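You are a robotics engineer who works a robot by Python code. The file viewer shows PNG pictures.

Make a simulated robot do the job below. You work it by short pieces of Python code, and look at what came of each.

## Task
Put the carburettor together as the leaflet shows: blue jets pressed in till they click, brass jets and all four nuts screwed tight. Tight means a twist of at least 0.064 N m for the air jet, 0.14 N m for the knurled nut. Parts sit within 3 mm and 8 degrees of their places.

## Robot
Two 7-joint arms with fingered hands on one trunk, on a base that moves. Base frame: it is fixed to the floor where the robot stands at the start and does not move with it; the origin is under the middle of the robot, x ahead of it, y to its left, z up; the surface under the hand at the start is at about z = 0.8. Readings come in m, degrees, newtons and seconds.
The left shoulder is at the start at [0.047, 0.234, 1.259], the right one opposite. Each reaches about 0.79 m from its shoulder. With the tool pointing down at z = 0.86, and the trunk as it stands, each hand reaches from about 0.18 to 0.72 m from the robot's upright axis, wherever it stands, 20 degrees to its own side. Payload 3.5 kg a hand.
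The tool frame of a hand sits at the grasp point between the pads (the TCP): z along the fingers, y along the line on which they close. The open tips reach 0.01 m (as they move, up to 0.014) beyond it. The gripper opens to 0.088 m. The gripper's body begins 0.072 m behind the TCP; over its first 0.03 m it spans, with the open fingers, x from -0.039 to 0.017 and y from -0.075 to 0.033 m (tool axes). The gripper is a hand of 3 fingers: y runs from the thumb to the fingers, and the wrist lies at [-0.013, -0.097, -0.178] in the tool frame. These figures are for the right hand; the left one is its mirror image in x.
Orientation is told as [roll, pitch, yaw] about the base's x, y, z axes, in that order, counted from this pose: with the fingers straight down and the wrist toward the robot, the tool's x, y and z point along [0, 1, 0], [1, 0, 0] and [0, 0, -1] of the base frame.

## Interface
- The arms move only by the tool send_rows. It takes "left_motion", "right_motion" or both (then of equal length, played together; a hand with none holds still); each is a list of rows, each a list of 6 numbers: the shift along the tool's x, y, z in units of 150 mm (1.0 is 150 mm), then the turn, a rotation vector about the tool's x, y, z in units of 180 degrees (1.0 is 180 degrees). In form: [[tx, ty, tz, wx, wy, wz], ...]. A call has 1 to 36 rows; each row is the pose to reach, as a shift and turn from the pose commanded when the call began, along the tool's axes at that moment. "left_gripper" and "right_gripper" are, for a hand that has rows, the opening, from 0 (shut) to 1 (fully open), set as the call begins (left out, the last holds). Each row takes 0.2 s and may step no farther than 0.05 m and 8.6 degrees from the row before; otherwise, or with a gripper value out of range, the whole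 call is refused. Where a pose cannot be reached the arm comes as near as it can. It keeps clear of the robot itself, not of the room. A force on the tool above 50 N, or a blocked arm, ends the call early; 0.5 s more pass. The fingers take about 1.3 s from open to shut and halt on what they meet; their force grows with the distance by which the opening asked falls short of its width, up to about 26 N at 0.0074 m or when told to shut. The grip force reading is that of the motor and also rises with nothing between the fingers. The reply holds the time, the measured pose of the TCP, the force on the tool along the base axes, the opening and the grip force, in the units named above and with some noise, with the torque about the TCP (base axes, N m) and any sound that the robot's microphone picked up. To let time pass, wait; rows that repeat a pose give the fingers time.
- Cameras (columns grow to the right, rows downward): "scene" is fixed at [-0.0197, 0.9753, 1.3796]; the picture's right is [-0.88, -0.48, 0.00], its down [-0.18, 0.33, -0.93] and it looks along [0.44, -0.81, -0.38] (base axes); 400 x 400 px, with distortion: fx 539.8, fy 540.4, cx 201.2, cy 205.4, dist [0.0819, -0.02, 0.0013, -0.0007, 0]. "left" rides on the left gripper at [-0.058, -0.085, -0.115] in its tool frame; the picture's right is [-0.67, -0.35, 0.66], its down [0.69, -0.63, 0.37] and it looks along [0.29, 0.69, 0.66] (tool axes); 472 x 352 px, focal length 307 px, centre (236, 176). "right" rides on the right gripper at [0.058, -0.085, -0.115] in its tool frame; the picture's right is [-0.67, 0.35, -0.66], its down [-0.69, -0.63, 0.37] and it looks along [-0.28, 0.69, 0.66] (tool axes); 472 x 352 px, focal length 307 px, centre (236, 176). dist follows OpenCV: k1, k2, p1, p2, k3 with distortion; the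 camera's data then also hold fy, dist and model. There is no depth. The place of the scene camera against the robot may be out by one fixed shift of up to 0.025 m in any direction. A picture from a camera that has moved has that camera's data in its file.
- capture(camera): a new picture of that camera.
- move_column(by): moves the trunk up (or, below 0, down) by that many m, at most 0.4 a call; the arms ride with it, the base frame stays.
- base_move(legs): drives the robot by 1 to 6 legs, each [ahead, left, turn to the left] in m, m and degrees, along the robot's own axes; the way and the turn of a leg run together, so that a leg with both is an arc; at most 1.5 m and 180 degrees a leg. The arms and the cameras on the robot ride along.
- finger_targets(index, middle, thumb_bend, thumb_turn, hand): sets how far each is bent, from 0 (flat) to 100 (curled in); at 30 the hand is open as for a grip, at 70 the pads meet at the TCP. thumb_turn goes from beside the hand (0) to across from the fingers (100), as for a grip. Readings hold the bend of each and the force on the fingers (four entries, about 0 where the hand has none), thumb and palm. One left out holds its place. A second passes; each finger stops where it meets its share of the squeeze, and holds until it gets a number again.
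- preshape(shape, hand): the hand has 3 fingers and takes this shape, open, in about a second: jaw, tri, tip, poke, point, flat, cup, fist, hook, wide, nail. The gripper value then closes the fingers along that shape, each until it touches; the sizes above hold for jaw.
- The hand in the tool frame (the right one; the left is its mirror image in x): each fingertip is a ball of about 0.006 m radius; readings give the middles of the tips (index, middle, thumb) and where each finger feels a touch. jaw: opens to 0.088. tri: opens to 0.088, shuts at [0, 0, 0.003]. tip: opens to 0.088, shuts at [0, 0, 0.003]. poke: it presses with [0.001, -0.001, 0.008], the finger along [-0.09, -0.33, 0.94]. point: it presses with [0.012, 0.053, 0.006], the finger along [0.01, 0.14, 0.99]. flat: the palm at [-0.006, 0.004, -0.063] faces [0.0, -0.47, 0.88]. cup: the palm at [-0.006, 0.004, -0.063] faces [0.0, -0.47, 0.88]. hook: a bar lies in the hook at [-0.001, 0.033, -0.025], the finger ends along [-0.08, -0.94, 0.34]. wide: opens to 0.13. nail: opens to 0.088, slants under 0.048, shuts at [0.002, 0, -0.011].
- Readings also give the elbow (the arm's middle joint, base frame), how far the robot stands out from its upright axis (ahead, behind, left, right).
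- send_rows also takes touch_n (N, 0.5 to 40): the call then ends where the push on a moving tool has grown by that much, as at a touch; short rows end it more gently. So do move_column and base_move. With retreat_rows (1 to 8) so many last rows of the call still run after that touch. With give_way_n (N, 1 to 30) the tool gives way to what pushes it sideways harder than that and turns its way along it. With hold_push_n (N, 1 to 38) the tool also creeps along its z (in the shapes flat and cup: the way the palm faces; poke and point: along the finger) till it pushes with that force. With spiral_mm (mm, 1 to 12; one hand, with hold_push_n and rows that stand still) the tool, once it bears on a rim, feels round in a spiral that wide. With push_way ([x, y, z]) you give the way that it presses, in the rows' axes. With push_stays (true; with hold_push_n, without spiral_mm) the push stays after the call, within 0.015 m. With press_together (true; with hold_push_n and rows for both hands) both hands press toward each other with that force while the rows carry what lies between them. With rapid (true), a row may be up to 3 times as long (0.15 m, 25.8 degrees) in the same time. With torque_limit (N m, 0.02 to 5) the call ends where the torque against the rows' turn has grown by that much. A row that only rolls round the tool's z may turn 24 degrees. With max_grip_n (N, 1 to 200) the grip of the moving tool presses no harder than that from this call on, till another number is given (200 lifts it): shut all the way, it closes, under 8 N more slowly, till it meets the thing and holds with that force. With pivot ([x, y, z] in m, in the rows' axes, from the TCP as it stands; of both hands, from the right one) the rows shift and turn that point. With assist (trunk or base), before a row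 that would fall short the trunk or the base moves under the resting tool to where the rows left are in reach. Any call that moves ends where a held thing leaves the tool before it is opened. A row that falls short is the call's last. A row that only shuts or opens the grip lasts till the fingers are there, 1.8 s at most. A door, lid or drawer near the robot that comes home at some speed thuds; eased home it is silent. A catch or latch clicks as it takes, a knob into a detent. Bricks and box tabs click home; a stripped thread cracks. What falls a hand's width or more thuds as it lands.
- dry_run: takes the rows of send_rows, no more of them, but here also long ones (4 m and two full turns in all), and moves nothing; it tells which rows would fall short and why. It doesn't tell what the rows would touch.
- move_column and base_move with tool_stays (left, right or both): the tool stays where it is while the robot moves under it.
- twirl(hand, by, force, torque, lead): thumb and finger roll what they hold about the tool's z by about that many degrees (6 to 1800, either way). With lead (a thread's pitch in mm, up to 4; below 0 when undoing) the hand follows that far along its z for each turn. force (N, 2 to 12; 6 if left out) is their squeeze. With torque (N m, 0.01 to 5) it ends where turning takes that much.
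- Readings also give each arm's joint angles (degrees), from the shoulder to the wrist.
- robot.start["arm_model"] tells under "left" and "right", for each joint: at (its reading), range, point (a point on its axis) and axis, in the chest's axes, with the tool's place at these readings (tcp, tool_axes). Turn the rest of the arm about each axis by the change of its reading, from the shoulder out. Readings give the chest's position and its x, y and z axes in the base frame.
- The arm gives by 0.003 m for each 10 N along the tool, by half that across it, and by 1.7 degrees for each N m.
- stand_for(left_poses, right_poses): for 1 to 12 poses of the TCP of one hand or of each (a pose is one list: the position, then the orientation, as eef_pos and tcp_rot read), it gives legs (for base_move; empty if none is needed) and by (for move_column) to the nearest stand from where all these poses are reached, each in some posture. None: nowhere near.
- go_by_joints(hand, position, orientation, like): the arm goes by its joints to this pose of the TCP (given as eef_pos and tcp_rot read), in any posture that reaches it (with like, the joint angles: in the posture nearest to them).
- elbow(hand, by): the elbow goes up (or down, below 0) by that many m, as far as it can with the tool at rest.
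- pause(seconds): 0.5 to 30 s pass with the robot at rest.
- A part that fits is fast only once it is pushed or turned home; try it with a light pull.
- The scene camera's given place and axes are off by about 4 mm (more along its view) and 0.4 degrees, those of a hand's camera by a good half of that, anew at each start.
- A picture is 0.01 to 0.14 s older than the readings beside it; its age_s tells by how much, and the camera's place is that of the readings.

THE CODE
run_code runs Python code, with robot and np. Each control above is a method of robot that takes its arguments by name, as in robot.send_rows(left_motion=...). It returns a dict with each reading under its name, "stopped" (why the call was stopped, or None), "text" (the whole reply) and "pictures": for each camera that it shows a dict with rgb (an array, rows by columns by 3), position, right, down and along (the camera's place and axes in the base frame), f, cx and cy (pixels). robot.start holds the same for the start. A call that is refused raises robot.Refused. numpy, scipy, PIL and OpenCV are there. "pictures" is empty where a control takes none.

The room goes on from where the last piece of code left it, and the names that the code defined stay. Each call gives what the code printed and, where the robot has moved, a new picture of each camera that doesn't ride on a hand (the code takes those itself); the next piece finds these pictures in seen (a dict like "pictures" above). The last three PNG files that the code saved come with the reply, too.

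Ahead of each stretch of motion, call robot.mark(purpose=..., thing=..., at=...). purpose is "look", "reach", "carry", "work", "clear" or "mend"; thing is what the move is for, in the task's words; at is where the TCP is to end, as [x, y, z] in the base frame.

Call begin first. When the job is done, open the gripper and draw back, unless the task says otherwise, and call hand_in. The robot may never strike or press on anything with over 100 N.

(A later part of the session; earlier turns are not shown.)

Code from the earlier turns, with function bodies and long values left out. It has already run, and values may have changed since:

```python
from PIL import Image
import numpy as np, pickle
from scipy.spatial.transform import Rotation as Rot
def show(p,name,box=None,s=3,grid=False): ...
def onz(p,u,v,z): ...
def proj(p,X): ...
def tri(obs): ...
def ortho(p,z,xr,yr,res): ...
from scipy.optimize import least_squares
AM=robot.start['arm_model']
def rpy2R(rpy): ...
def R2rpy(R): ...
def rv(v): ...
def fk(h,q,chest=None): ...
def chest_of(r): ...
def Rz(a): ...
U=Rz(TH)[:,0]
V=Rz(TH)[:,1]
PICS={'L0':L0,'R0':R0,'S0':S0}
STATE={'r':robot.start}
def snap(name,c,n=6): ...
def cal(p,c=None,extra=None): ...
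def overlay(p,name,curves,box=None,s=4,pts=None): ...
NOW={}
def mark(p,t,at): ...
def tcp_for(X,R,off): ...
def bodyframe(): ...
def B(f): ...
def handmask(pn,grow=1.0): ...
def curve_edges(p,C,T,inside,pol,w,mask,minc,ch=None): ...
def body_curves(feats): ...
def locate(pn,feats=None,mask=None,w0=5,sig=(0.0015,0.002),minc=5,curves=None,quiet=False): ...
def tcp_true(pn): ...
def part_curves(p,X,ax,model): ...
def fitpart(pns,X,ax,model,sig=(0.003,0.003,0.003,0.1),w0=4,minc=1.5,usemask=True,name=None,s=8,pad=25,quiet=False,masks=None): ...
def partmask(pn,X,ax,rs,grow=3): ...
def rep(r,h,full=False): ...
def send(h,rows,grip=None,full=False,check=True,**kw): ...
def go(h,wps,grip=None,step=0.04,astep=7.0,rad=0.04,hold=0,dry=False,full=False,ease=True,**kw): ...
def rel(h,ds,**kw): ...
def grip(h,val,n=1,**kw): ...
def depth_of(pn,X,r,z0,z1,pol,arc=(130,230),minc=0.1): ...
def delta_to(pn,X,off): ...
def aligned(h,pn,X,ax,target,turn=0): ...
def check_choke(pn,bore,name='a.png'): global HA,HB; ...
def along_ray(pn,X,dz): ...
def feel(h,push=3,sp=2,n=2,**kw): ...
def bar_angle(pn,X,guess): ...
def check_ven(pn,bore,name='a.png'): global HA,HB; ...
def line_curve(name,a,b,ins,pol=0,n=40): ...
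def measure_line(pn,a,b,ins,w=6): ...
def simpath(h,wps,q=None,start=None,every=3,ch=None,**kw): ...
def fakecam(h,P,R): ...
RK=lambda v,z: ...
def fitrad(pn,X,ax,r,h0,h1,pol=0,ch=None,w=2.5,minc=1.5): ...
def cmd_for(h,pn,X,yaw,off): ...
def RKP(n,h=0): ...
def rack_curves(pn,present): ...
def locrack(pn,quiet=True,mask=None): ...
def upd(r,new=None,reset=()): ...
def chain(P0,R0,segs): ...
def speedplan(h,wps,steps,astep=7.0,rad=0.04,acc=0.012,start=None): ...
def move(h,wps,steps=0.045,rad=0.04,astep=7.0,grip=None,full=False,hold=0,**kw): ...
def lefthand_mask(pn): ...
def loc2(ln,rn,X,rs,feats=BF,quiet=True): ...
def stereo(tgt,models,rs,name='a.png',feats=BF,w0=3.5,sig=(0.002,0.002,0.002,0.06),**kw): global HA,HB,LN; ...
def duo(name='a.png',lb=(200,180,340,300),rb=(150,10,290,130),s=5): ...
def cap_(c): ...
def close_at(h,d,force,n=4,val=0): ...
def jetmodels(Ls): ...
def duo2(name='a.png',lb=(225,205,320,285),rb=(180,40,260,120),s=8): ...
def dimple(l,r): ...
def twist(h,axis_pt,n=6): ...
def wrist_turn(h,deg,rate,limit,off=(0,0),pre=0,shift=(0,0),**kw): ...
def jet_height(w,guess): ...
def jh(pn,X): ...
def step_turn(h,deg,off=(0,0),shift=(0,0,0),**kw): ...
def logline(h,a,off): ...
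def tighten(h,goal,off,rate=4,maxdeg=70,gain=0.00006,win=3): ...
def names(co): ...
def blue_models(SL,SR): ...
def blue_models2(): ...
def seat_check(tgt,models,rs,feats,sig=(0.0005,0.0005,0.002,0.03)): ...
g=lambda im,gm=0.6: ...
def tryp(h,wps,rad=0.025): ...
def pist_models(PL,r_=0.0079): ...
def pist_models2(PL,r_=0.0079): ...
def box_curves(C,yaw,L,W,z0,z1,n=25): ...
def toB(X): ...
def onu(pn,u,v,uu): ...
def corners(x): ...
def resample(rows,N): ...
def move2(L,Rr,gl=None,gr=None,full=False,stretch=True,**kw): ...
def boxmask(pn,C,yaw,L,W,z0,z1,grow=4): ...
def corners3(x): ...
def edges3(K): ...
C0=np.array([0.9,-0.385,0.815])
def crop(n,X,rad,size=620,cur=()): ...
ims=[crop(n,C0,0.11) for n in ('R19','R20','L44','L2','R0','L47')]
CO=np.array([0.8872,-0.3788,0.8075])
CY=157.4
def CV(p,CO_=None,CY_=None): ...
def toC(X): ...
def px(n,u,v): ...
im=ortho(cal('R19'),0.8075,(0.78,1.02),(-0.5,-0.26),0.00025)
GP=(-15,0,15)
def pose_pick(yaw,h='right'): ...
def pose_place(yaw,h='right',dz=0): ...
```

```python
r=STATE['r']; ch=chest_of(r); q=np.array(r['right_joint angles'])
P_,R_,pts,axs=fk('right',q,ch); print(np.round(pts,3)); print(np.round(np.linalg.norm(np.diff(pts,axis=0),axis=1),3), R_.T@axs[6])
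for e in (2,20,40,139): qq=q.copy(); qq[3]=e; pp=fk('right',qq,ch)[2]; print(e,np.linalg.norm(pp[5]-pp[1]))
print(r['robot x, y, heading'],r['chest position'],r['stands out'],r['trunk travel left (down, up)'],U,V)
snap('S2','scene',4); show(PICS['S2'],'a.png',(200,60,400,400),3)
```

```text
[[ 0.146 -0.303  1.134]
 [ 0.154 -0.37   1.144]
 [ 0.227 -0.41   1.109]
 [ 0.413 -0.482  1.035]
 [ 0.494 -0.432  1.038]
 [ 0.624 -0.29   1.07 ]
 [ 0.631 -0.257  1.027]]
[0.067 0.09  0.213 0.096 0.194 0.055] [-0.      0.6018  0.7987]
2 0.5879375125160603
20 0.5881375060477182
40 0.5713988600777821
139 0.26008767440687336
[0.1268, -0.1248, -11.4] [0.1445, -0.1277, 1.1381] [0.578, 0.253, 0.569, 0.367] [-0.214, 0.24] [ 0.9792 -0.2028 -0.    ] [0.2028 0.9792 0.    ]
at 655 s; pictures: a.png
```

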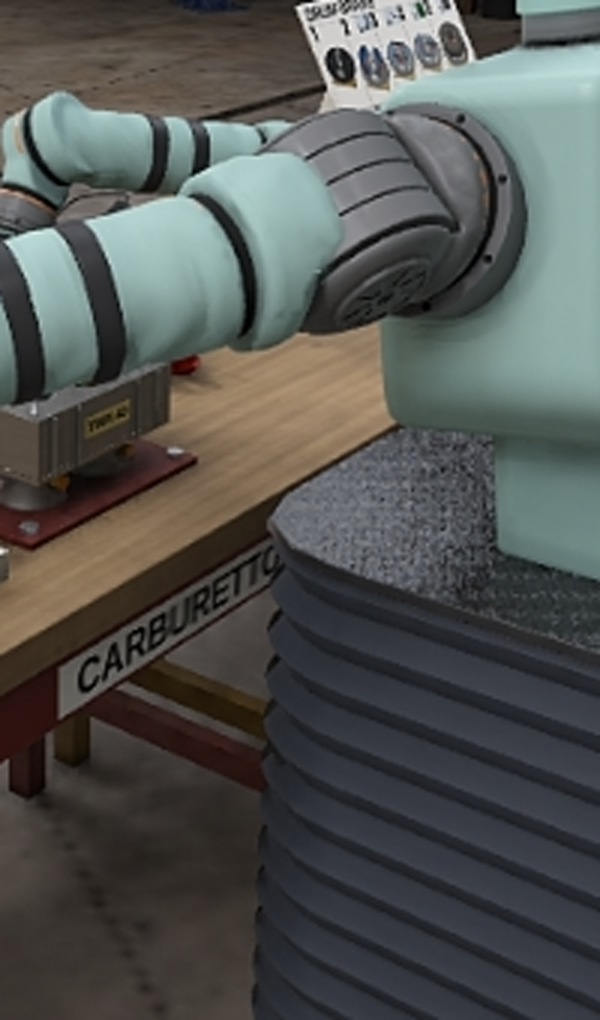

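```python
def chest_at(u,v,hd,col):
    b=U*u+V*v; pitch=np.interp(col,[-0.3,-0.2,-0.1,0],[20.5,14.6,8.9,3.1]); fx=np.interp(col,[-0.3,-0.2,-0.1,0],[0.08,0.048,0.018,-0.011])
    Rc=Rz(hd)@rv([0,np.radians(pitch),0]); return np.r_[b[:2],1.24+col]+Rz(hd)@[fx,0,0],Rc
def best_q(h,P,R,ch,q0,marg=0):
    lo,hi=np.array(AM[h]['range']).T; lo=lo.copy(); hi=hi.copy(); lo[3]=12; hi[5]=-10 if q0[5]<0 else hi[5]
    def fn(q):
        p,Rt,pts,_=fk(h,q,ch); m=np.minimum(q-lo,hi-q)
        return np.r_[(P-p)*1000,Rot.from_matrix(R@Rt.T).as_rotvec()*200,np.maximum(25-m,0)*0.02,np.maximum(0.93-pts[3][2],0)*100]
    s=least_squares(fn,np.clip(q0,lo+1,hi-1),bounds=(lo,hi),max_nfev=60,x_scale=20.); q=s.x
    return q,np.linalg.norm(s.fun[:6]),np.minimum(q-lo,hi-q).min(),fk(h,q,ch)[2][3]
def Rgrip(cy,lean): return rpy2R([0,0,cy-90])@rv([0,np.radians(lean),0])
for ln in (-25,25): print(ln,Rgrip(CY,ln)[:,2])
OFFC=np.array([-0.002,0,0.003])
def Ppick(lean): R=Rgrip(CY,lean); return CV(GP)-R@OFFC,R
def Pplace(lean,dz=0): R=Rgrip(-12,lean); return B((GP[0],0,8+GP[2]+dz))-R@OFFC,R
import time; t0=time.time()
print('PLACE')
for lean in (0,-15,-30):
  for (u,v,hd,col) in [(0.15,-0.10,-11.4,-0.1),(0.15,0.0,-11.4,-0.1),(0.21,-0.10,-11.4,-0.2),(0.21,0.0,-11.4,-0.2),(0.19,-0.1,4,-0.2),(0.19,0.0,4,-0.2),(0.19,0.0,4,-0.1),(0.21,0.0,-11.4,-0.1)]:
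    c=chest_at(u,v,hd,col); q,e,m,el=best_q('right',*Pplace(lean),c,np.array([70,10,-40,60,40,-100,160.])); q2,e2,m2,el2=best_q('right',*Ppick(lean),c,np.array([70,30,-40,30,100,-70,-20.]))
    print(lean,(u,v,hd,col),'place',np.round(q),round(e,1),round(m),np.round(el,2),'| pick',np.round(q2),round(e2,1))
print(time.time()-t0)
```

```text
-25 [ 0.3902 -0.1624 -0.9063]
25 [-0.3902  0.1624 -0.9063]
PLACE
0 (0.15, -0.1, -11.4, -0.1) place [  48.  -23.  -18.   82.   28. -164.  172.] 96.1 0 [ 0.33 -0.25  0.93] | pick [ 87.  18. -90.  12. 157. -53. -71.] 110.4
0 (0.15, 0.0, -11.4, -0.1) place [  40.  -23.  -11.   97.   11. -164.  155.] 69.0 0 [ 0.33 -0.16  0.91] | pick [ 85.  25. -90.  12. 161. -58. -76.] 109.8
0 (0.21, -0.1, -11.4, -0.2) place [  32.  -23.  -41.  117.    2. -164.  156.] 160.2 0 [ 0.33 -0.26  0.78] | pick [100.  23. -86.  12. 160. -79. -55.] 31.9
0 (0.21, 0.0, -11.4, -0.2) place [  33.  -23.  -31.  124.  -12. -164.  134.] 125.5 0 [ 0.36 -0.17  0.78] | pick [ 98.  31. -85.  12. 164. -85. -60.] 32.8
0 (0.19, -0.1, 4, -0.2) place [  38.  -23.  -22.  120.  -14. -164.  142.] 142.8 0 [ 0.37 -0.21  0.79] | pick [ 93.  40. -68.  12. 151. -90. -52.] 4.4
0 (0.19, 0.0, 4, -0.2) place [ 166.   33. -147.  120.  164.  -79.  172.] 42.4 0 [ 0.46 -0.23  1.32] | pick [ 89.  49. -69.  12. 157. -96. -57.] 9.9
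0 (0.19, 0.0, 4, -0.1) place [ 143.   25. -147.  110.  160.  -71.  172.] 40.4 0 [ 0.5  -0.2   1.36] | pick [ 77.  43. -82.  12. 164. -76. -72.] 40.9
0 (0.21, 0.0, -11.4, -0.1) place [  23.  -23.  -26.  113.    5. -164.  152.] 82.1 0 [ 0.32 -0.17  0.88] | pick [ 84.  26. -89.  12. 163. -68. -73.] 66.3
-15 (0.15, -0.1, -11.4, -0.1) place [ 112.  -23.  147.   17.  -87. -148.  172.] 32.5 0 [ 0.42 -0.23  1.13] | pick [ 86.  16. -91.  12. 155. -44. -82.] 81.9
-15 (0.15, 0.0, -11.4, -0.1) place [ 101.   -6. -110.   12.  164. -151.  172.] 87.2 0 [ 0.46 -0.18  1.11] | pick [ 84.  24. -90.  12. 160. -50. -88.] 80.2
-15 (0.21, -0.1, -11.4, -0.2) place [ 138.  -23.  147.   38.  -65. -164.  172.] 103.5 0 [ 0.48 -0.21  1.11] | pick [ 97.  21. -53.  14. 122. -75. -60.] 0.1
-15 (0.21, 0.0, -11.4, -0.2) place [  38.  -23.  -23.  118.  -17. -164.  118.] 155.5 0 [ 0.38 -0.17  0.79] | pick [ 94.  31. -58.  13. 134. -81. -67.] 0.1
-15 (0.19, -0.1, 4, -0.2) place [  47.  -23.  -10.  112.  -20. -164.  122.] 173.2 0 [ 0.4  -0.21  0.81] | pick [ 70.  44. -20.  52.  99. -86. -38.] 0.0
-15 (0.19, 0.0, 4, -0.2) place [ 161.   39. -147.  119.  164.  -85.  172.] 33.7 0 [ 0.48 -0.26  1.31] | pick [ 66.  46.  -0.  49.  97. -99. -46.] 0.0
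-15 (0.19, 0.0, 4, -0.1) place [ 138.   26. -147.  106.  164.  -79.  172.] 7.5 0 [ 0.52 -0.21  1.34] | pick [ 75.  42. -75.  12. 157. -69. -83.] 9.1
-15 (0.21, 0.0, -11.4, -0.1) place [  26.  -23.  -21.  108.    4. -164.  142.] 115.9 0 [ 0.33 -0.17  0.88] | pick [ 83.  25. -87.  12. 159. -60. -84.] 35.3
-30 (0.15, -0.1, -11.4, -0.1) place [ 113.  -23.  147.   20.  -76. -157.  172.] 14.0 0 [ 0.42 -0.22  1.14] | pick [ 85.  15. -90.  12. 154. -35. -95.] 56.1
-30 (0.15, 0.0, -11.4, -0.1) place [  98.   -4. -101.   12.  164. -159.  172.] 75.1 0 [ 0.46 -0.19  1.11] | pick [  82.   24.  -89.   12.  161.  -41. -102.] 53.5
-30 (0.21, -0.1, -11.4, -0.2) place [ 118.  -13.  -90.   12.  164. -159.  172.] 159.6 0 [ 0.51 -0.24  1.05] | pick [ 78.  29. -34.  54.  86. -67. -46.] 0.0
-30 (0.21, 0.0, -11.4, -0.2) place [ 147.   33. -124.  105.  164.  -99.  172.] 66.0 0 [ 0.49 -0.32  1.26] | pick [ 72.  34. -19.  54.  89. -77. -55.] 0.0
-30 (0.19, -0.1, 4, -0.2) place [ 144.  -23.  147.   73.  -82. -151.  145.] 44.8 0 [ 0.46 -0.12  1.13] | pick [ 62.  50. -24.  71.  88. -69. -38.] 0.0
-30 (0.19, 0.0, 4, -0.2) place [ 152.   47. -140.  116.  164.  -95.  172.] 56.0 0 [ 0.52 -0.31  1.28] | pick [ 54.  57. -15.  69.  98. -73. -50.] 0.0
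-30 (0.19, 0.0, 4, -0.1) place [ 127.   37. -136.  100.  164.  -95.  172.] 24.4 0 [ 0.55 -0.27  1.3 ] | pick [ 54.  45. -23.  45.  99. -60. -73.] 0.0
-30 (0.21, 0.0, -11.4, -0.1) place [ 126.   21. -125.   89.  164. -102.  172.] 34.0 0 [ 0.51 -0.29  1.28] | pick [ 80.  24. -77.  12. 151. -51. -97.] 6.6
12.069376945495605
at 655 s; pictures: none, as the robot has not moved
```

```python
def chest_at(u,v,hd,col):
    b=U*u+V*v; cs=[-0.3,-0.2,-0.1,0,0.13]; pitch=np.interp(col,cs,[20.5,14.6,8.9,3.1,0]); fx=np.interp(col,cs,[0.08,0.048,0.018,-0.011,-0.03])
    Rc=Rz(hd)@rv([0,np.radians(pitch),0]); return np.r_[b[:2],1.24+col]+Rz(hd)@[fx,0,0],Rc
t0=time.time()
for lean in (0,-15,-25):
  for st in [(0.20,-0.10,-11.4,0.0),(0.20,-0.10,-11.4,0.1),(0.20,0.0,-11.4,0.0),(0.20,0.0,-11.4,0.1),(0.20,0.1,-11.4,0.0),(0.20,0.1,-11.4,0.1),(0.20,0.2,-11.4,-0.1),(0.20,0.2,-11.4,0.0),(0.20,0.3,-11.4,-0.1),(0.20,0.3,-11.4,0.),(0.15,0.2,-35,-0.1),(0.15,0.2,-35,0.0),(0.18,0.0,5,0.0),(0.18,0.0,5,0.1)]:
    c=chest_at(*st); res=[best_q('right',*Pplace(lean),c,np.array(q0,float)) for q0 in ([110,50,-110,80,140,-60,150],[60,50,-30,60,70,-110,120])]
    q,e,m,el=sorted(res,key=lambda x:x[1]-x[2]*0.1)[0]
    print(lean,st,'place',np.round(q),'err',round(e,1),'marg',round(m),np.round(el,2))
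print(time.time()-t0)
```

```text
0 (0.2, -0.1, -11.4, 0.0) place [ 123.  -12. -142.   71.  164.  -74.  172.] err 30.5 marg 0 [ 0.44 -0.23  1.32]
0 (0.2, -0.1, -11.4, 0.1) place [  93.  -20. -147.   37.  163.  -90.  172.] err 27.3 marg 0 [ 0.42 -0.24  1.29]
0 (0.2, 0.0, -11.4, 0.0) place [ 125.   -5. -147.   85.  161.  -66.  172.] err 8.6 marg 0 [ 0.46 -0.16  1.35]
0 (0.2, 0.0, -11.4, 0.1) place [  27.  -23.  -11.   66.    9. -144.  166.] err 0.0 marg 0 [ 0.32 -0.17  1.1 ]
0 (0.2, 0.1, -11.4, 0.0) place [  24.  -23.   -3.   99.    7. -161.  148.] err 0.0 marg 0 [ 0.33 -0.08  0.99]
0 (0.2, 0.1, -11.4, 0.1) place [  19.  -14.   -9.   82.    9. -142.  152.] err 0.0 marg 9 [ 0.31 -0.12  1.07]
0 (0.2, 0.2, -11.4, -0.1) place [ 137.   46. -147.  116.  130.  -75.  172.] err 30.3 marg 0 [ 0.48 -0.2   1.35]
0 (0.2, 0.2, -11.4, 0.0) place [  22.  -16.    7.  107.   -0. -148.  125.] err 0.0 marg 7 [ 0.35 -0.02  0.97]
0 (0.2, 0.3, -11.4, -0.1) place [ 133.   70. -147.  119.  113.  -85.  172.] err 20.9 marg 0 [ 0.43 -0.2   1.32]
0 (0.2, 0.3, -11.4, 0.0) place [ 110.   52. -147.  105.  107.  -68.  172.] err 19.8 marg 0 [ 0.48 -0.16  1.36]
0 (0.15, 0.2, -35, -0.1) place [ 131.   14. -134.   82.  138.  -81.  163.] err 0.0 marg 9 [ 0.38 -0.14  1.29]
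0 (0.15, 0.2, -35, 0.0) place [ 105.    8. -128.   65.  125.  -85.  165.] err 0.0 marg 7 [ 0.38 -0.15  1.28]
0 (0.18, 0.0, 5, 0.0) place [  22.  -23.    1.  100.    8. -164.  161.] err 21.2 marg 0 [ 0.32 -0.14  0.98]
0 (0.18, 0.0, 5, 0.1) place [  21.  -22.    6.   81.   -4. -142.  157.] err 0.0 marg 1 [ 0.31 -0.14  1.09]
-15 (0.2, -0.1, -11.4, 0.0) place [ 110.   -6. -131.   57.  164.  -97.  172.] err 29.0 marg 0 [ 0.46 -0.27  1.28]
-15 (0.2, -0.1, -11.4, 0.1) place [  79.  -23. -139.   12.  164. -115.  172.] err 14.6 marg 0 [ 0.4  -0.24  1.23]
-15 (0.2, 0.0, -11.4, 0.0) place [ 114.    3. -138.   73.  163.  -90.  172.] err 0.0 marg 0 [ 0.49 -0.21  1.31]
-15 (0.2, 0.0, -11.4, 0.1) place [  91.   -4. -138.   50.  155.  -95.  172.] err 0.0 marg 0 [ 0.47 -0.21  1.3 ]
-15 (0.2, 0.1, -11.4, 0.0) place [ 112.   18. -139.   88.  147.  -82.  172.] err 0.0 marg 0 [ 0.51 -0.2   1.34]
-15 (0.2, 0.1, -11.4, 0.1) place [  92.   12. -137.   69.  140.  -84.  171.] err 0.0 marg 1 [ 0.5  -0.2   1.33]
-15 (0.2, 0.2, -11.4, -0.1) place [ 132.   44. -143.  111.  140.  -87.  171.] err 0.0 marg 1 [ 0.49 -0.2   1.33]
-15 (0.2, 0.2, -11.4, 0.0) place [ 108.   35. -139.   96.  132.  -82.  171.] err 0.0 marg 1 [ 0.51 -0.19  1.34]
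-15 (0.2, 0.3, -11.4, -0.1) place [ 123.   68. -135.  112.  126. -102.  172.] err 0.0 marg 0 [ 0.45 -0.21  1.29]
-15 (0.2, 0.3, -11.4, 0.0) place [  99.   56. -130.   98.  118.  -92.  169.] err 0.0 marg 3 [ 0.47 -0.19  1.32]
-15 (0.15, 0.2, -35, -0.1) place [ 121.   13. -124.   65.  148. -108.  157.] err 0.0 marg 15 [ 0.4  -0.16  1.24]
-15 (0.15, 0.2, -35, 0.0) place [  97.    1. -123.   40.  138. -107.  150.] err 0.0 marg 22 [ 0.39 -0.12  1.23]
-15 (0.18, 0.0, 5, 0.0) place [ 114.   18. -147.   88.  161.  -78.  172.] err 0.0 marg 0 [ 0.53 -0.2   1.34]
-15 (0.18, 0.0, 5, 0.1) place [  94.   11. -146.   69.  156.  -79.  172.] err 0.0 marg 0 [ 0.52 -0.2   1.34]
-25 (0.2, -0.1, -11.4, 0.0) place [ 100.   -6. -122.   44.  164. -115.  172.] err 33.7 marg 0 [ 0.46 -0.29  1.24]
-25 (0.2, -0.1, -11.4, 0.1) place [  76.  -20. -111.   12.  144. -123.  172.] err 31.7 marg 0 [ 0.4  -0.25  1.23]
-25 (0.2, 0.0, -11.4, 0.0) place [ 105.    6. -130.   64.  164. -106.  172.] err 5.7 marg 0 [ 0.5  -0.24  1.28]
-25 (0.2, 0.0, -11.4, 0.1) place [  77.   -5. -118.   29.  148. -121.  172.] err 0.0 marg 0 [ 0.46 -0.22  1.24]
-25 (0.2, 0.1, -11.4, 0.0) place [ 105.   21. -132.   79.  153.  -99.  169.] err 0.0 marg 3 [ 0.51 -0.22  1.3 ]
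-25 (0.2, 0.1, -11.4, 0.1) place [  84.   13. -128.   57.  145. -102.  166.] err 0.0 marg 6 [ 0.5  -0.21  1.3 ]
-25 (0.2, 0.2, -11.4, -0.1) place [ 126.   45. -138.  103.  148. -100.  167.] err 0.0 marg 5 [ 0.5  -0.21  1.3 ]
-25 (0.2, 0.2, -11.4, 0.0) place [ 103.   36. -134.   87.  141.  -95.  165.] err 0.0 marg 7 [ 0.51 -0.2   1.31]
-25 (0.2, 0.3, -11.4, -0.1) place [ 119.   64. -133.  104.  136. -110.  166.] err 0.0 marg 6 [ 0.47 -0.2   1.28]
-25 (0.2, 0.3, -11.4, 0.0) place [  96.   52. -129.   88.  128. -100.  160.] err 0.0 marg 12 [ 0.49 -0.18  1.3 ]
-25 (0.15, 0.2, -35, -0.1) place [ 113.    9. -117.   50.  154. -129.  158.] err 0.0 marg 10 [ 0.41 -0.15  1.19]
-25 (0.15, 0.2, -35, 0.0) place [  85.   -9.  -92.   12.  114. -127.  141.] err 9.2 marg 0 [ 0.38 -0.08  1.17]
-25 (0.18, 0.0, 5, 0.0) place [ 106.   24. -138.   80.  164.  -94.  172.] err 0.0 marg 0 [ 0.54 -0.23  1.31]
-25 (0.18, 0.0, 5, 0.1) place [  85.   17. -132.   58.  156.  -99.  172.] err 0.0 marg 0 [ 0.52 -0.23  1.3 ]
18.255396842956543
at 655 s; pictures: none, as the robot has not moved
```

```python
def Pg(Cc,cy,lean,flip=False,gp=GP):
    R=rpy2R([0,0,cy-90+(180 if flip else 0)])@rv([0,np.radians(lean),0]); return np.array(Cc)+Rz(cy)@(np.array(gp)*1e-3)-R@OFFC,R
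print('pick')
for st in [(0.19,-0.10,-11.4,-0.1),(0.21,-0.10,-11.4,-0.1),(0.21,-0.14,-11.4,-0.1),(0.20,-0.10,-3,-0.1),(0.19,-0.10,-11.4,-0.14),(0.20,-0.10,-11.4,-0.14)]:
    for lean in (-30,-38,-45):
        q,e,m,el=best_q('right',*Pg(CO,CY,lean,gp=(-15,0,17)),chest_at(*st),np.array([70,30,-40,30,100,-70,-20.])); print(st,lean,np.round(q),round(e,1),round(m),np.round(el,2))
print('set down / regrip')
for st in [(0.21,-0.10,-11.4,-0.1),(0.17,-0.10,-11.4,-0.1)]:
  for xy in [(0.73,-0.43),(0.70,-0.50)]:
    for cy in (205,220,235):
        Cc=np.r_[xy,0.8075]-Rz(cy)@[-0.017,0,0]
        q,e,m,el=best_q('right',*Pg(Cc,cy,-38),chest_at(*st),np.array([70,40,-40,50,120,-60,-80.]))
        q2,e2,m2,el2=best_q('right',*Pg(Cc,cy,0,True),chest_at(*st),np.array([70,40,-70,80,70,-100,120.]))
        print(st[0],xy,cy,np.round(q),round(e,1),round(m),'|',np.round(q2),round(e2,1),round(m2),np.round(el2,2))
P,R=NOW['right']
for yw in (-40,-20,0,30): print(yw,tryp('right',[(P+[0,0,0.06],R),(np.array([0.65,-0.55,0.92]),yw),(np.array([0.6724,-0.7029,0.812]),yw)]))
```

```text
pick
(0.19, -0.1, -11.4, -0.1) -30 [ 84.  15. -88.  12. 152. -40. -91.] 23.5 0 [ 0.48 -0.41  1.07]
(0.19, -0.1, -11.4, -0.1) -38 [  83.   15.  -84.   12.  149.  -34. -100.] 10.5 0 [ 0.48 -0.41  1.06]
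(0.19, -0.1, -11.4, -0.1) -45 [  80.   14.  -70.   12.  137.  -30. -108.] 0.6 0 [ 0.48 -0.41  1.05]
(0.21, -0.1, -11.4, -0.1) -30 [ 84.  15. -83.  12. 147. -44. -89.] 7.7 0 [ 0.5  -0.42  1.07]
(0.21, -0.1, -11.4, -0.1) -38 [ 77.  21. -60.  28. 109. -36. -81.] 0.0 16 [ 0.49 -0.45  1.05]
(0.21, -0.1, -11.4, -0.1) -45 [ 68.  20. -40.  39.  80. -35. -75.] 0.0 25 [ 0.47 -0.46  1.01]
(0.21, -0.14, -11.4, -0.1) -30 [ 85.  12. -87.  12. 147. -40. -86.] 12.2 0 [ 0.5  -0.43  1.07]
(0.21, -0.14, -11.4, -0.1) -38 [ 79.  12. -52.  18. 104. -37. -84.] 0.0 6 [ 0.49 -0.45  1.05]
(0.21, -0.14, -11.4, -0.1) -45 [ 70.  13. -35.  34.  73. -35. -74.] 0.0 22 [ 0.47 -0.47  1.01]
(0.2, -0.1, -3, -0.1) -30 [ 69.  30. -39.  36.  95. -51. -68.] 0.0 24 [ 0.51 -0.46  1.03]
(0.2, -0.1, -3, -0.1) -38 [ 63.  33. -40.  48.  84. -42. -64.] 0.0 32 [ 0.49 -0.48  1.01]
(0.2, -0.1, -3, -0.1) -45 [ 59.  34. -40.  54.  74. -35. -61.] 0.0 25 [ 0.48 -0.5   1.  ]
(0.19, -0.1, -11.4, -0.14) -30 [ 90.  17. -82.  12. 145. -48. -85.] 5.3 0 [ 0.5  -0.41  1.05]
(0.19, -0.1, -11.4, -0.14) -38 [ 78.  22. -44.  33.  93. -45. -72.] 0.0 21 [ 0.48 -0.46  1.01]
(0.19, -0.1, -11.4, -0.14) -45 [ 72.  23. -38.  43.  78. -41. -68.] 0.0 31 [ 0.47 -0.47  0.98]
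(0.2, -0.1, -11.4, -0.14) -30 [ 84.  21. -53.  23. 111. -51. -73.] 0.0 11 [ 0.51 -0.44  1.03]
(0.2, -0.1, -11.4, -0.14) -38 [ 74.  24. -40.  41.  85. -47. -65.] 0.0 29 [ 0.48 -0.47  1.  ]
(0.2, -0.1, -11.4, -0.14) -45 [ 69.  24. -38.  49.  74. -42. -63.] 0.0 32 [ 0.47 -0.48  0.97]
set down / regrip
0.21 (0.73, -0.43) 205 [  56.   46.  -45.   65.  137.  -79. -108.] 0.0 27 | [  62.   30.  -51.   80.   69. -128.  146.] 0.0 26 [ 0.44 -0.52  1.  ]
0.21 (0.73, -0.43) 220 [  60.   36.  -34.   47.  139. -106. -112.] 0.0 25 | [  67.   39.  -63.   86.   68. -110.  133.] 0.0 39 [ 0.44 -0.55  1.03]
0.21 (0.73, -0.43) 235 [  75.   25.  -40.   12.  148. -128. -127.] 2.3 0 | [ 68.  45. -67.  91.  63. -95. 117.] 0.0 53 [ 0.43 -0.57  1.05]
0.21 (0.7, -0.5) 205 [  49.   50.  -34.   64.  139.  -90. -109.] 0.0 25 | [  55.   40.  -46.   89.   67. -126.  140.] 0.0 32 [ 0.4  -0.57  0.99]
0.21 (0.7, -0.5) 220 [  55.   40.  -24.   46.  140. -119. -111.] 0.0 24 | [  59.   50.  -57.   94.   65. -106.  127.] 0.0 45 [ 0.4  -0.6   1.03]
0.21 (0.7, -0.5) 235 [  72.   32.  -32.   12.  147. -138. -126.] 2.2 0 | [ 55.  53. -54.  97.  60. -93. 107.] 0.0 47 [ 0.38 -0.61  1.03]
0.17 (0.73, -0.43) 205 [  63.   39.  -44.   46.  139.  -86. -113.] 0.0 25 | [  70.   28.  -57.   66.   67. -115.  138.] 0.0 34 [ 0.43 -0.49  1.03]
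0.17 (0.73, -0.43) 220 [  76.   27.  -55.   12.  157. -110. -128.] 5.3 0 | [  72.   36.  -66.   74.   66. -101.  125.] 0.0 47 [ 0.42 -0.52  1.05]
0.17 (0.73, -0.43) 235 [  78.   27.  -63.   12.  164. -117. -134.] 28.9 0 | [ 70.  40. -65.  79.  62. -89. 108.] 0.0 63 [ 0.41 -0.54  1.05]
0.17 (0.7, -0.5) 205 [  58.   43.  -33.   45.  139.  -97. -113.] 0.0 25 | [  65.   41.  -57.   77.   68. -113.  135.] 0.0 37 [ 0.39 -0.55  1.03]
0.17 (0.7, -0.5) 220 [  73.   34.  -53.   12.  160. -117. -129.] 5.8 0 | [ 66.  47. -62.  83.  65. -98. 120.] 0.0 52 [ 0.38 -0.57  1.05]
0.17 (0.7, -0.5) 235 [  75.   33.  -59.   12.  164. -125. -134.] 28.2 0 | [ 59.  48. -53.  86.  59. -89. 100.] 0.0 58 [ 0.36 -0.59  1.03]
-40 (15, 'every row is in reach')
-20 (13, 'every row is in reach')
0 (12, 'every row is in reach')
30 (12, 'right hand would fall short: row 11, 12 (row 11: the arm is stretched; short by 0.011 m and 0.0 degrees; the last pose is in reach with the trunk moved by -0.15 m; with assist the robot looks for a place from which the rows are in')
at 655 s; pictures: scene
```

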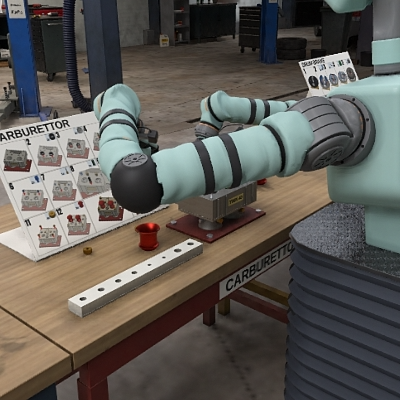

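```python
LEAN=-35; GP1=(-15,0,16.5)
Pp,Rp=Pg(CO,CY,LEAN,gp=GP1); pre=Pp-Rp[:,2]*0.075
b0=np.r_[STATE['r']['robot x, y, heading'][:2],0]; b1=b0+Rz(-11.4+3.2)@[0.055,0,0]
pre0=b0+Rz(-6.4)@(pre-b1); R0_=Rz(-6.4)@Rp; print(Pp,pre,pre0,R2rpy(R0_))
P,R=NOW['right']
mark('reach','cover',Pp)
wps=[(P+[0,0.0005,0.03],R),(P+[0.0,-0.01,0.075],R),(np.array([0.70,-0.36,0.95]),Rz(-3)@rpy2R([0,0,70])@rv([0,np.radians(-20),0])),(pre0,R0_)]
print(tryp('right',wps))
r=move('right',wps,[0.012,0.03,0.045,0.045],rad=0.04,full=True)
snap('L73','left'); snap('R73','right'); show(PICS['L73'],'a.png',(190,0,360,140),5); show(PICS['R73'],'b.png',s=2)
```

```text
[ 0.8979 -0.3833  0.8253] [ 0.8582 -0.3667  0.8867] [ 0.7735 -0.4329  0.8867] [-35.   0.  61.]
(8, 'every row is in reach')
t 658.5 stop None | right cmd [ 0.773  -0.4331  0.886 ] rpy [-34.9   0.   61. ] meas-cmd [-1.  -0.4 -1.5] F [0.2, 1.0, 0.5] M [0.0, 0.02, -0.03] open 0.0538 gf 0.1 ff [0.0, 0.1, 0.0, 0.0, 0.0, 0.0]
   q [ 62.  40. -40.  71.  80. -55. -39.] elbow [0.3653, -0.5481, 1.0227] tips [[0.0051, 0.0328, 0.0033], [-0.0081, 0.0328, 0.0027], [0.0001, -0.0335, 0.0022]] bend [46.0, 45.0, 45.0, 99.0]
at 658 s; pictures: scene, a.png, b.png
```

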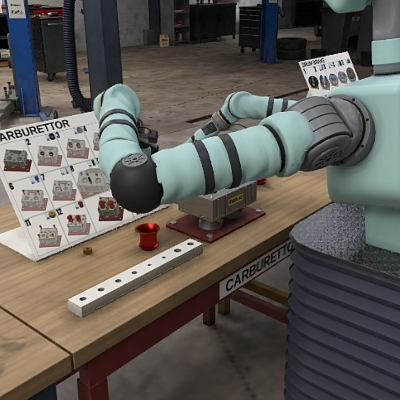

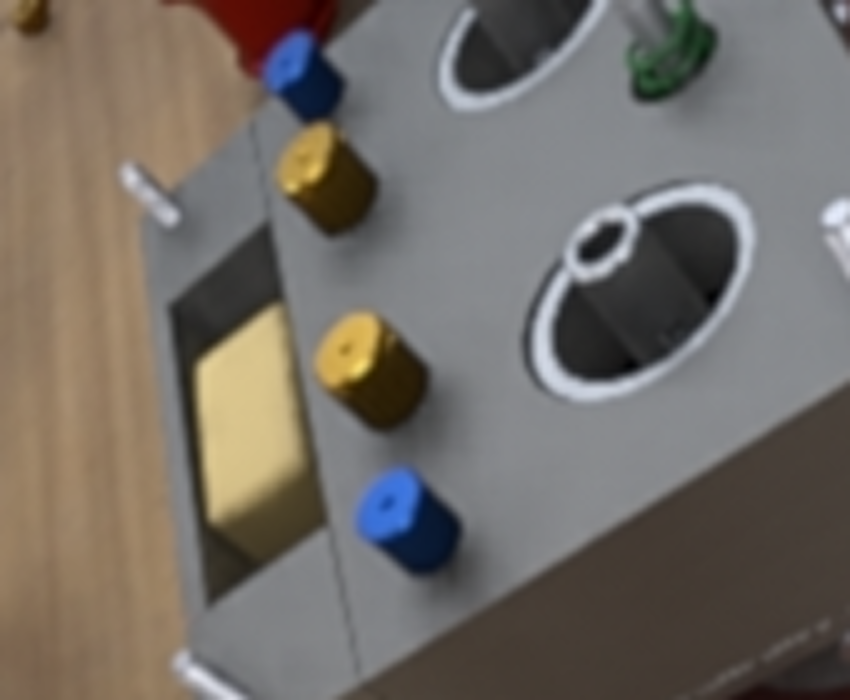

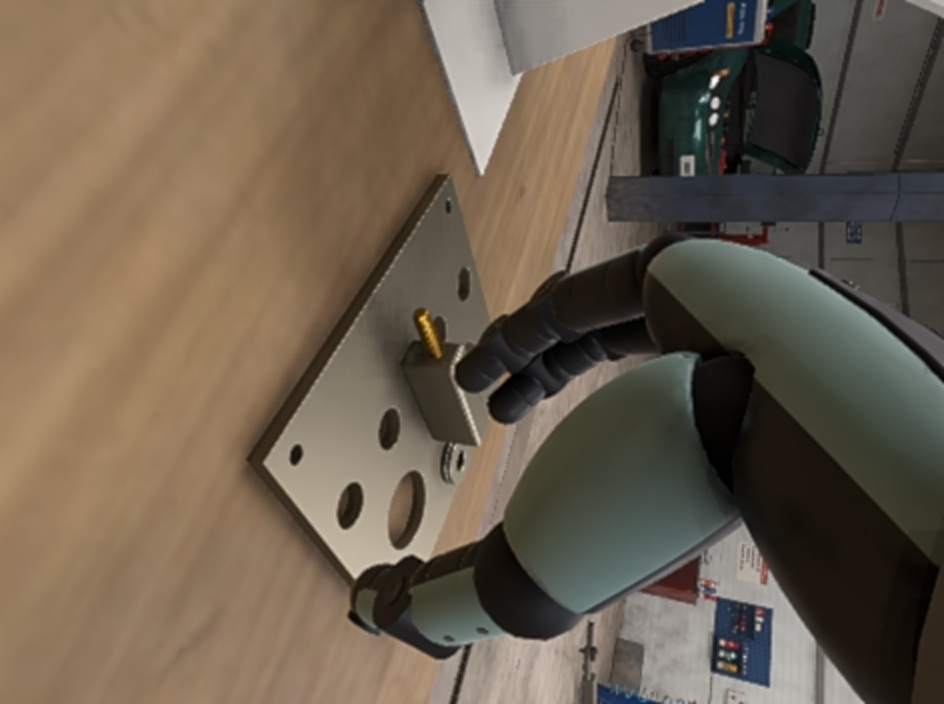

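```python
locate('L73',feats=['boreL','boreR','edges','chamber'])
Cf=B((36,0,-26)); overlay('L73','a.png',box_curves(Cf,78,0.051,0.027,Cf[2],Cf[2]+0.0225)+[c[1] for c in body_curves(['chamber'])],box=(205,30,275,130),s=9)
r=upd(robot.base_move(legs=[[0.055,0,6.4]]),reset=['left','right']); rep(r,'right',True); rep(r,'left'); print(r['robot x, y, heading'],r['chest position'])
snap('R74','right'); snap('L74','left')
def cover_curves(CO_,Rc,full=True):
    f=lambda p:CO_+(np.array(p,float)*1e-3)@Rc.T; out=[]; a=np.linspace(0,2*np.pi,36,endpoint=False)
    for u,v,r_ in [(-47,45,19),(-47,-45,19),(0,31,9.5),(0,-31,9.5),(0,71,9.5),(0,-71,9.5),(46,78,3.8),(46,-78,3.8),(-80,78,3.8),(-80,-78,3.8)]:
        out.append(f(np.c_[u+r_*np.cos(a),v+r_*np.sin(a),0*a]))
    K=[(58,90),(-92,90),(-92,-90),(58,-90)]
    for i in range(4):
        for z in (0,-8): out.append(f(np.linspace([*K[i],z],[*K[(i+1)%4],z],50)))
    K=[(22,7),(-40,7),(-40,-7),(22,-7)]
    for i in range(4):
        for z in (0,27.5): out.append(f(np.linspace([*K[i],z],[*K[(i+1)%4],z],20)))
    return out
overlay('R74','b.png',cover_curves(CO,Rz(CY)),box=(40,40,340,352),s=3.5);
```

```text
L73 cam adj mm [-0.27 -1.04  0.09] deg [0.09 0.04 0.12] {'boreL': (27, 0.3), 'boreR': (10, 0.93), 'left': (40, 0.05), 'right': (15, 0.11), 'near': (17, 0.05), 'far': (14, 0.21), 'chn': (25, 0.26), 'chf': (25, 0.06), 'chL': (12, 0.17), 'chR': (12, 0.2)}
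t 660.0 stop None | right cmd [ 0.857  -0.3672  0.8849] rpy [-35.   -0.   67.4] meas-cmd [0. 0. 0.] F [-0.3, 0.5, 0.1] M [-0.01, -0.01, -0.01] open 0.0538 gf 0.0 ff [0.0, 0.1, 0.0, 0.0, 0.0, 0.1]
   q [ 62.  41. -40.  71.  79. -55. -39.] elbow [0.4685, -0.5289, 1.0197] tips [[0.0051, 0.0328, 0.0033], [-0.0081, 0.0328, 0.0027], [0.0001, -0.0335, 0.0022]] bend [46.0, 45.0, 45.0, 99.0]
t 660.0 stop None | left cmd [0.6778 0.0631 0.9669] rpy [  0.1   0.1 -75.6] meas-cmd [0. 0. 0.] F [0.2, -0.6, 0.9] M [0.0, -0.02, 0.02] open 0.0277 gf 0.0 ff [0.0, 0.0, 0.0, 0.0, 0.0, 0.0]
[0.1789, -0.1325, -5.4] [0.2006, -0.1349, 1.1368]
at 660 s; pictures: scene, a.png, b.png
```

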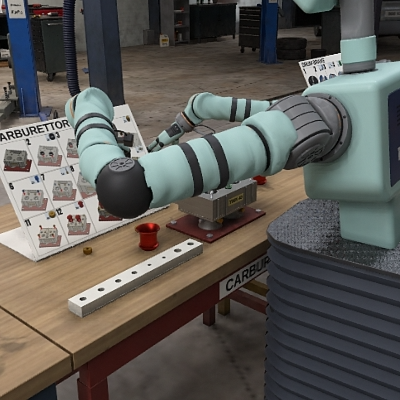

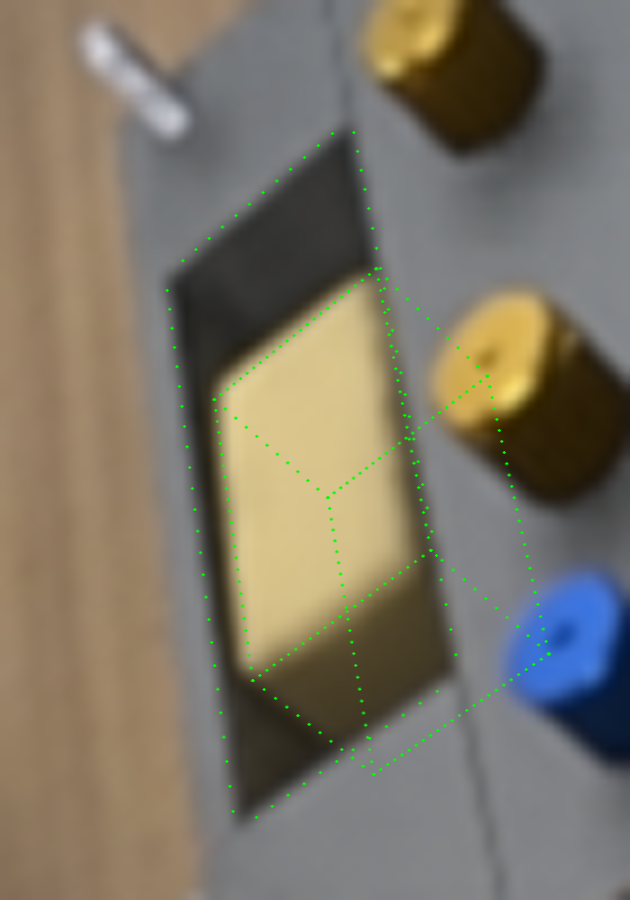

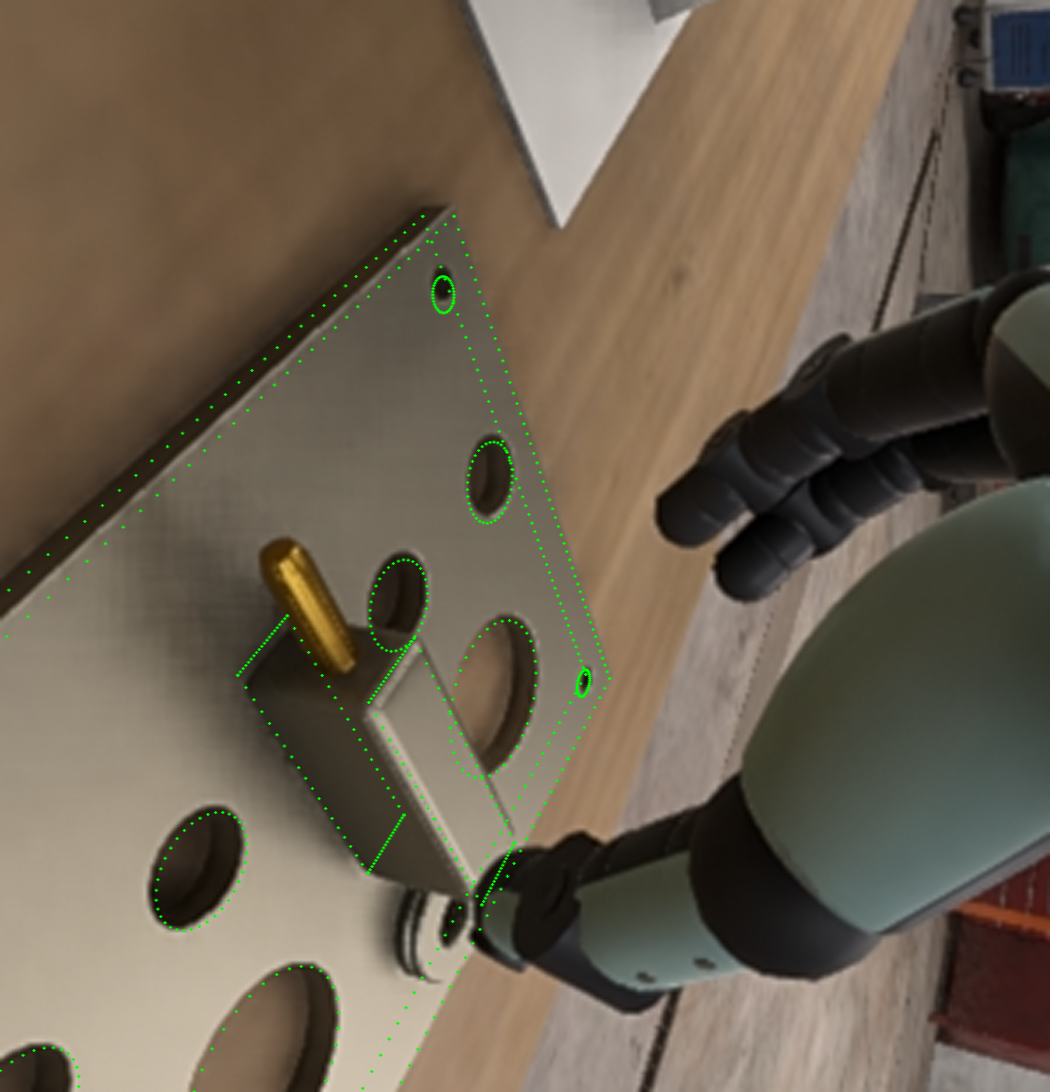

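```python
Pt,Rt=tcp_true('R74'); print((Pt-NOW['right'][0])*1e3)
Pp,Rp=Pg(CO+[-0.0003,0.0008,0],CY,LEAN,gp=GP1)
r=move('right',[(Pp-Rp[:,2]*0.025,Rp),(Pp,Rp)],[0.025,0.012],rad=0.01,grip=0.42,full=True)
snap('R75','right'); Pt,Rt=tcp_true('R75'); print('grip point in tool',Rt.T@(CV(GP1)-Pt)*1e3)
overlay('R75','b.png',cover_curves(CO,Rz(CY)),box=(40,40,340,352),s=3.5);
```

```text
[-0.0134 -0.2864 -0.4587]
t 661.9 stop None | right cmd [ 0.898  -0.3826  0.8252] rpy [-35.   -0.   67.4] meas-cmd [ 1.2 -0.6 -0.2] F [-0.9, 0.4, 0.6] M [0.0, 0.0, 0.0] open 0.0369 gf 0.0 ff [0.0, 0.0, 0.0, 0.1, 0.0, 0.0]
   q [ 66.  29. -37.  43.  87. -47. -66.] elbow [0.4899, -0.4697, 1.0142] tips [[0.005, 0.0243, 0.0029], [-0.0088, 0.0241, 0.0023], [-0.0001, -0.0238, 0.0023]] bend [54.0, 54.0, 53.0, 100.0]
grip point in tool [-2.0031 -0.8797  1.9515]
at 662 s; pictures: scene, b.png
```

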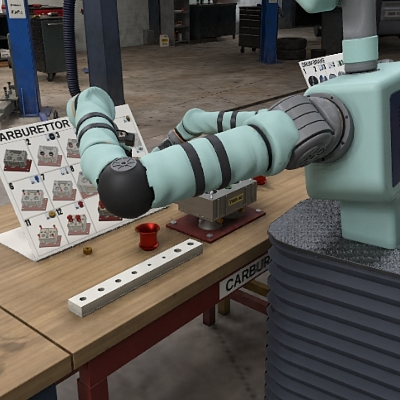

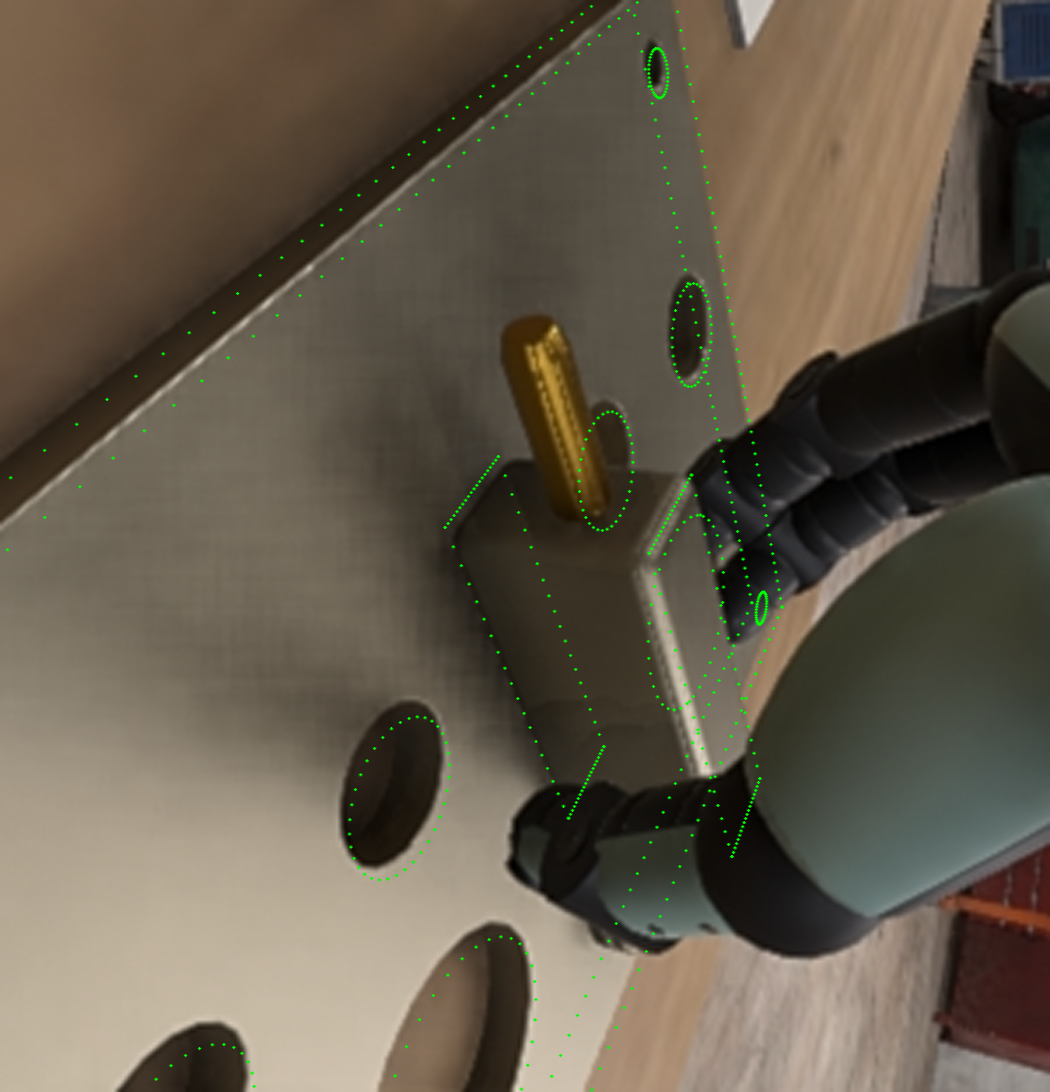

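```python
P,R=NOW['right']
r=close_at('right',R@[0,0.0003,0],20,n=5)
Cs=np.r_[0.735,-0.43,0.8075]-Rz(215)@[-0.017,0,0]; Ps,Rs=Pg(Cs,215,LEAN,gp=GP1)
mark('carry','cover',Ps)
P,R=NOW['right']
r=move('right',[(P+[-0.002,-0.002,0.02],R)],0.01,hold=2,full=True)
snap('R76','right'); Pt,Rt=tcp_true('R76')
overlay('R76','b.png',cover_curves(CO+[-0.002,-0.002,0.02],Rz(CY)),box=(40,40,340,352),s=3.5);
```

```text
t 664.0 stop None | right cmd [ 0.8981 -0.3824  0.8252] rpy [-35.   -0.   67.4] meas-cmd [ 1.   0.7 -0. ] F [1.9, 0.3, 1.0] M [0.02, -0.02, -0.02] open 0.0112 gf 20.5 ff [12.3, 7.8, 0.0, 0.0, 19.2, 0.1]
   q [ 66.  30. -38.  44.  87. -47. -65.] elbow [0.4905, -0.4747, 1.0185] tips [[0.0074, 0.0109, 0.0031], [-0.0088, 0.011, 0.0032], [0.001, -0.0139, 0.0034]] bend [66.0, 65.0, 63.0, 100.0]
   > right_mean force: [0.38, 0.56, 0.02]
   > right_touch: [[0.008, 0.0078, 0.0028], [-0.0088, 0.0078, 0.0039], [0.0019, -0.0098, 0.0021]]
t 665.2 stop None | right cmd [ 0.8961 -0.3844  0.8452] rpy [-35.   -0.   67.4] meas-cmd [ 0.3 -1.7  0.1] F [-1.1, -0.1, -5.6] M [0.04, 0.03, 0.0] open 0.011 gf 20.0 ff [11.5, 7.0, 0.1, 0.1, 18.6, 0.1]
   q [ 66.  32. -38.  49.  86. -50. -60.] elbow [0.4872, -0.4867, 1.0227] tips [[0.0074, 0.0109, 0.0031], [-0.0088, 0.011, 0.0032], [0.0013, -0.0141, 0.0027]] bend [66.0, 65.0, 63.0, 100.0]
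   > right_mean force: [-0.22, -0.15, -5.7]
   > right_touch: [[0.0068, 0.0071, 0.0033], [-0.0089, 0.0081, 0.0046], [0.0015, -0.0105, 0.0028]]
at 665 s; pictures: scene, b.png
```

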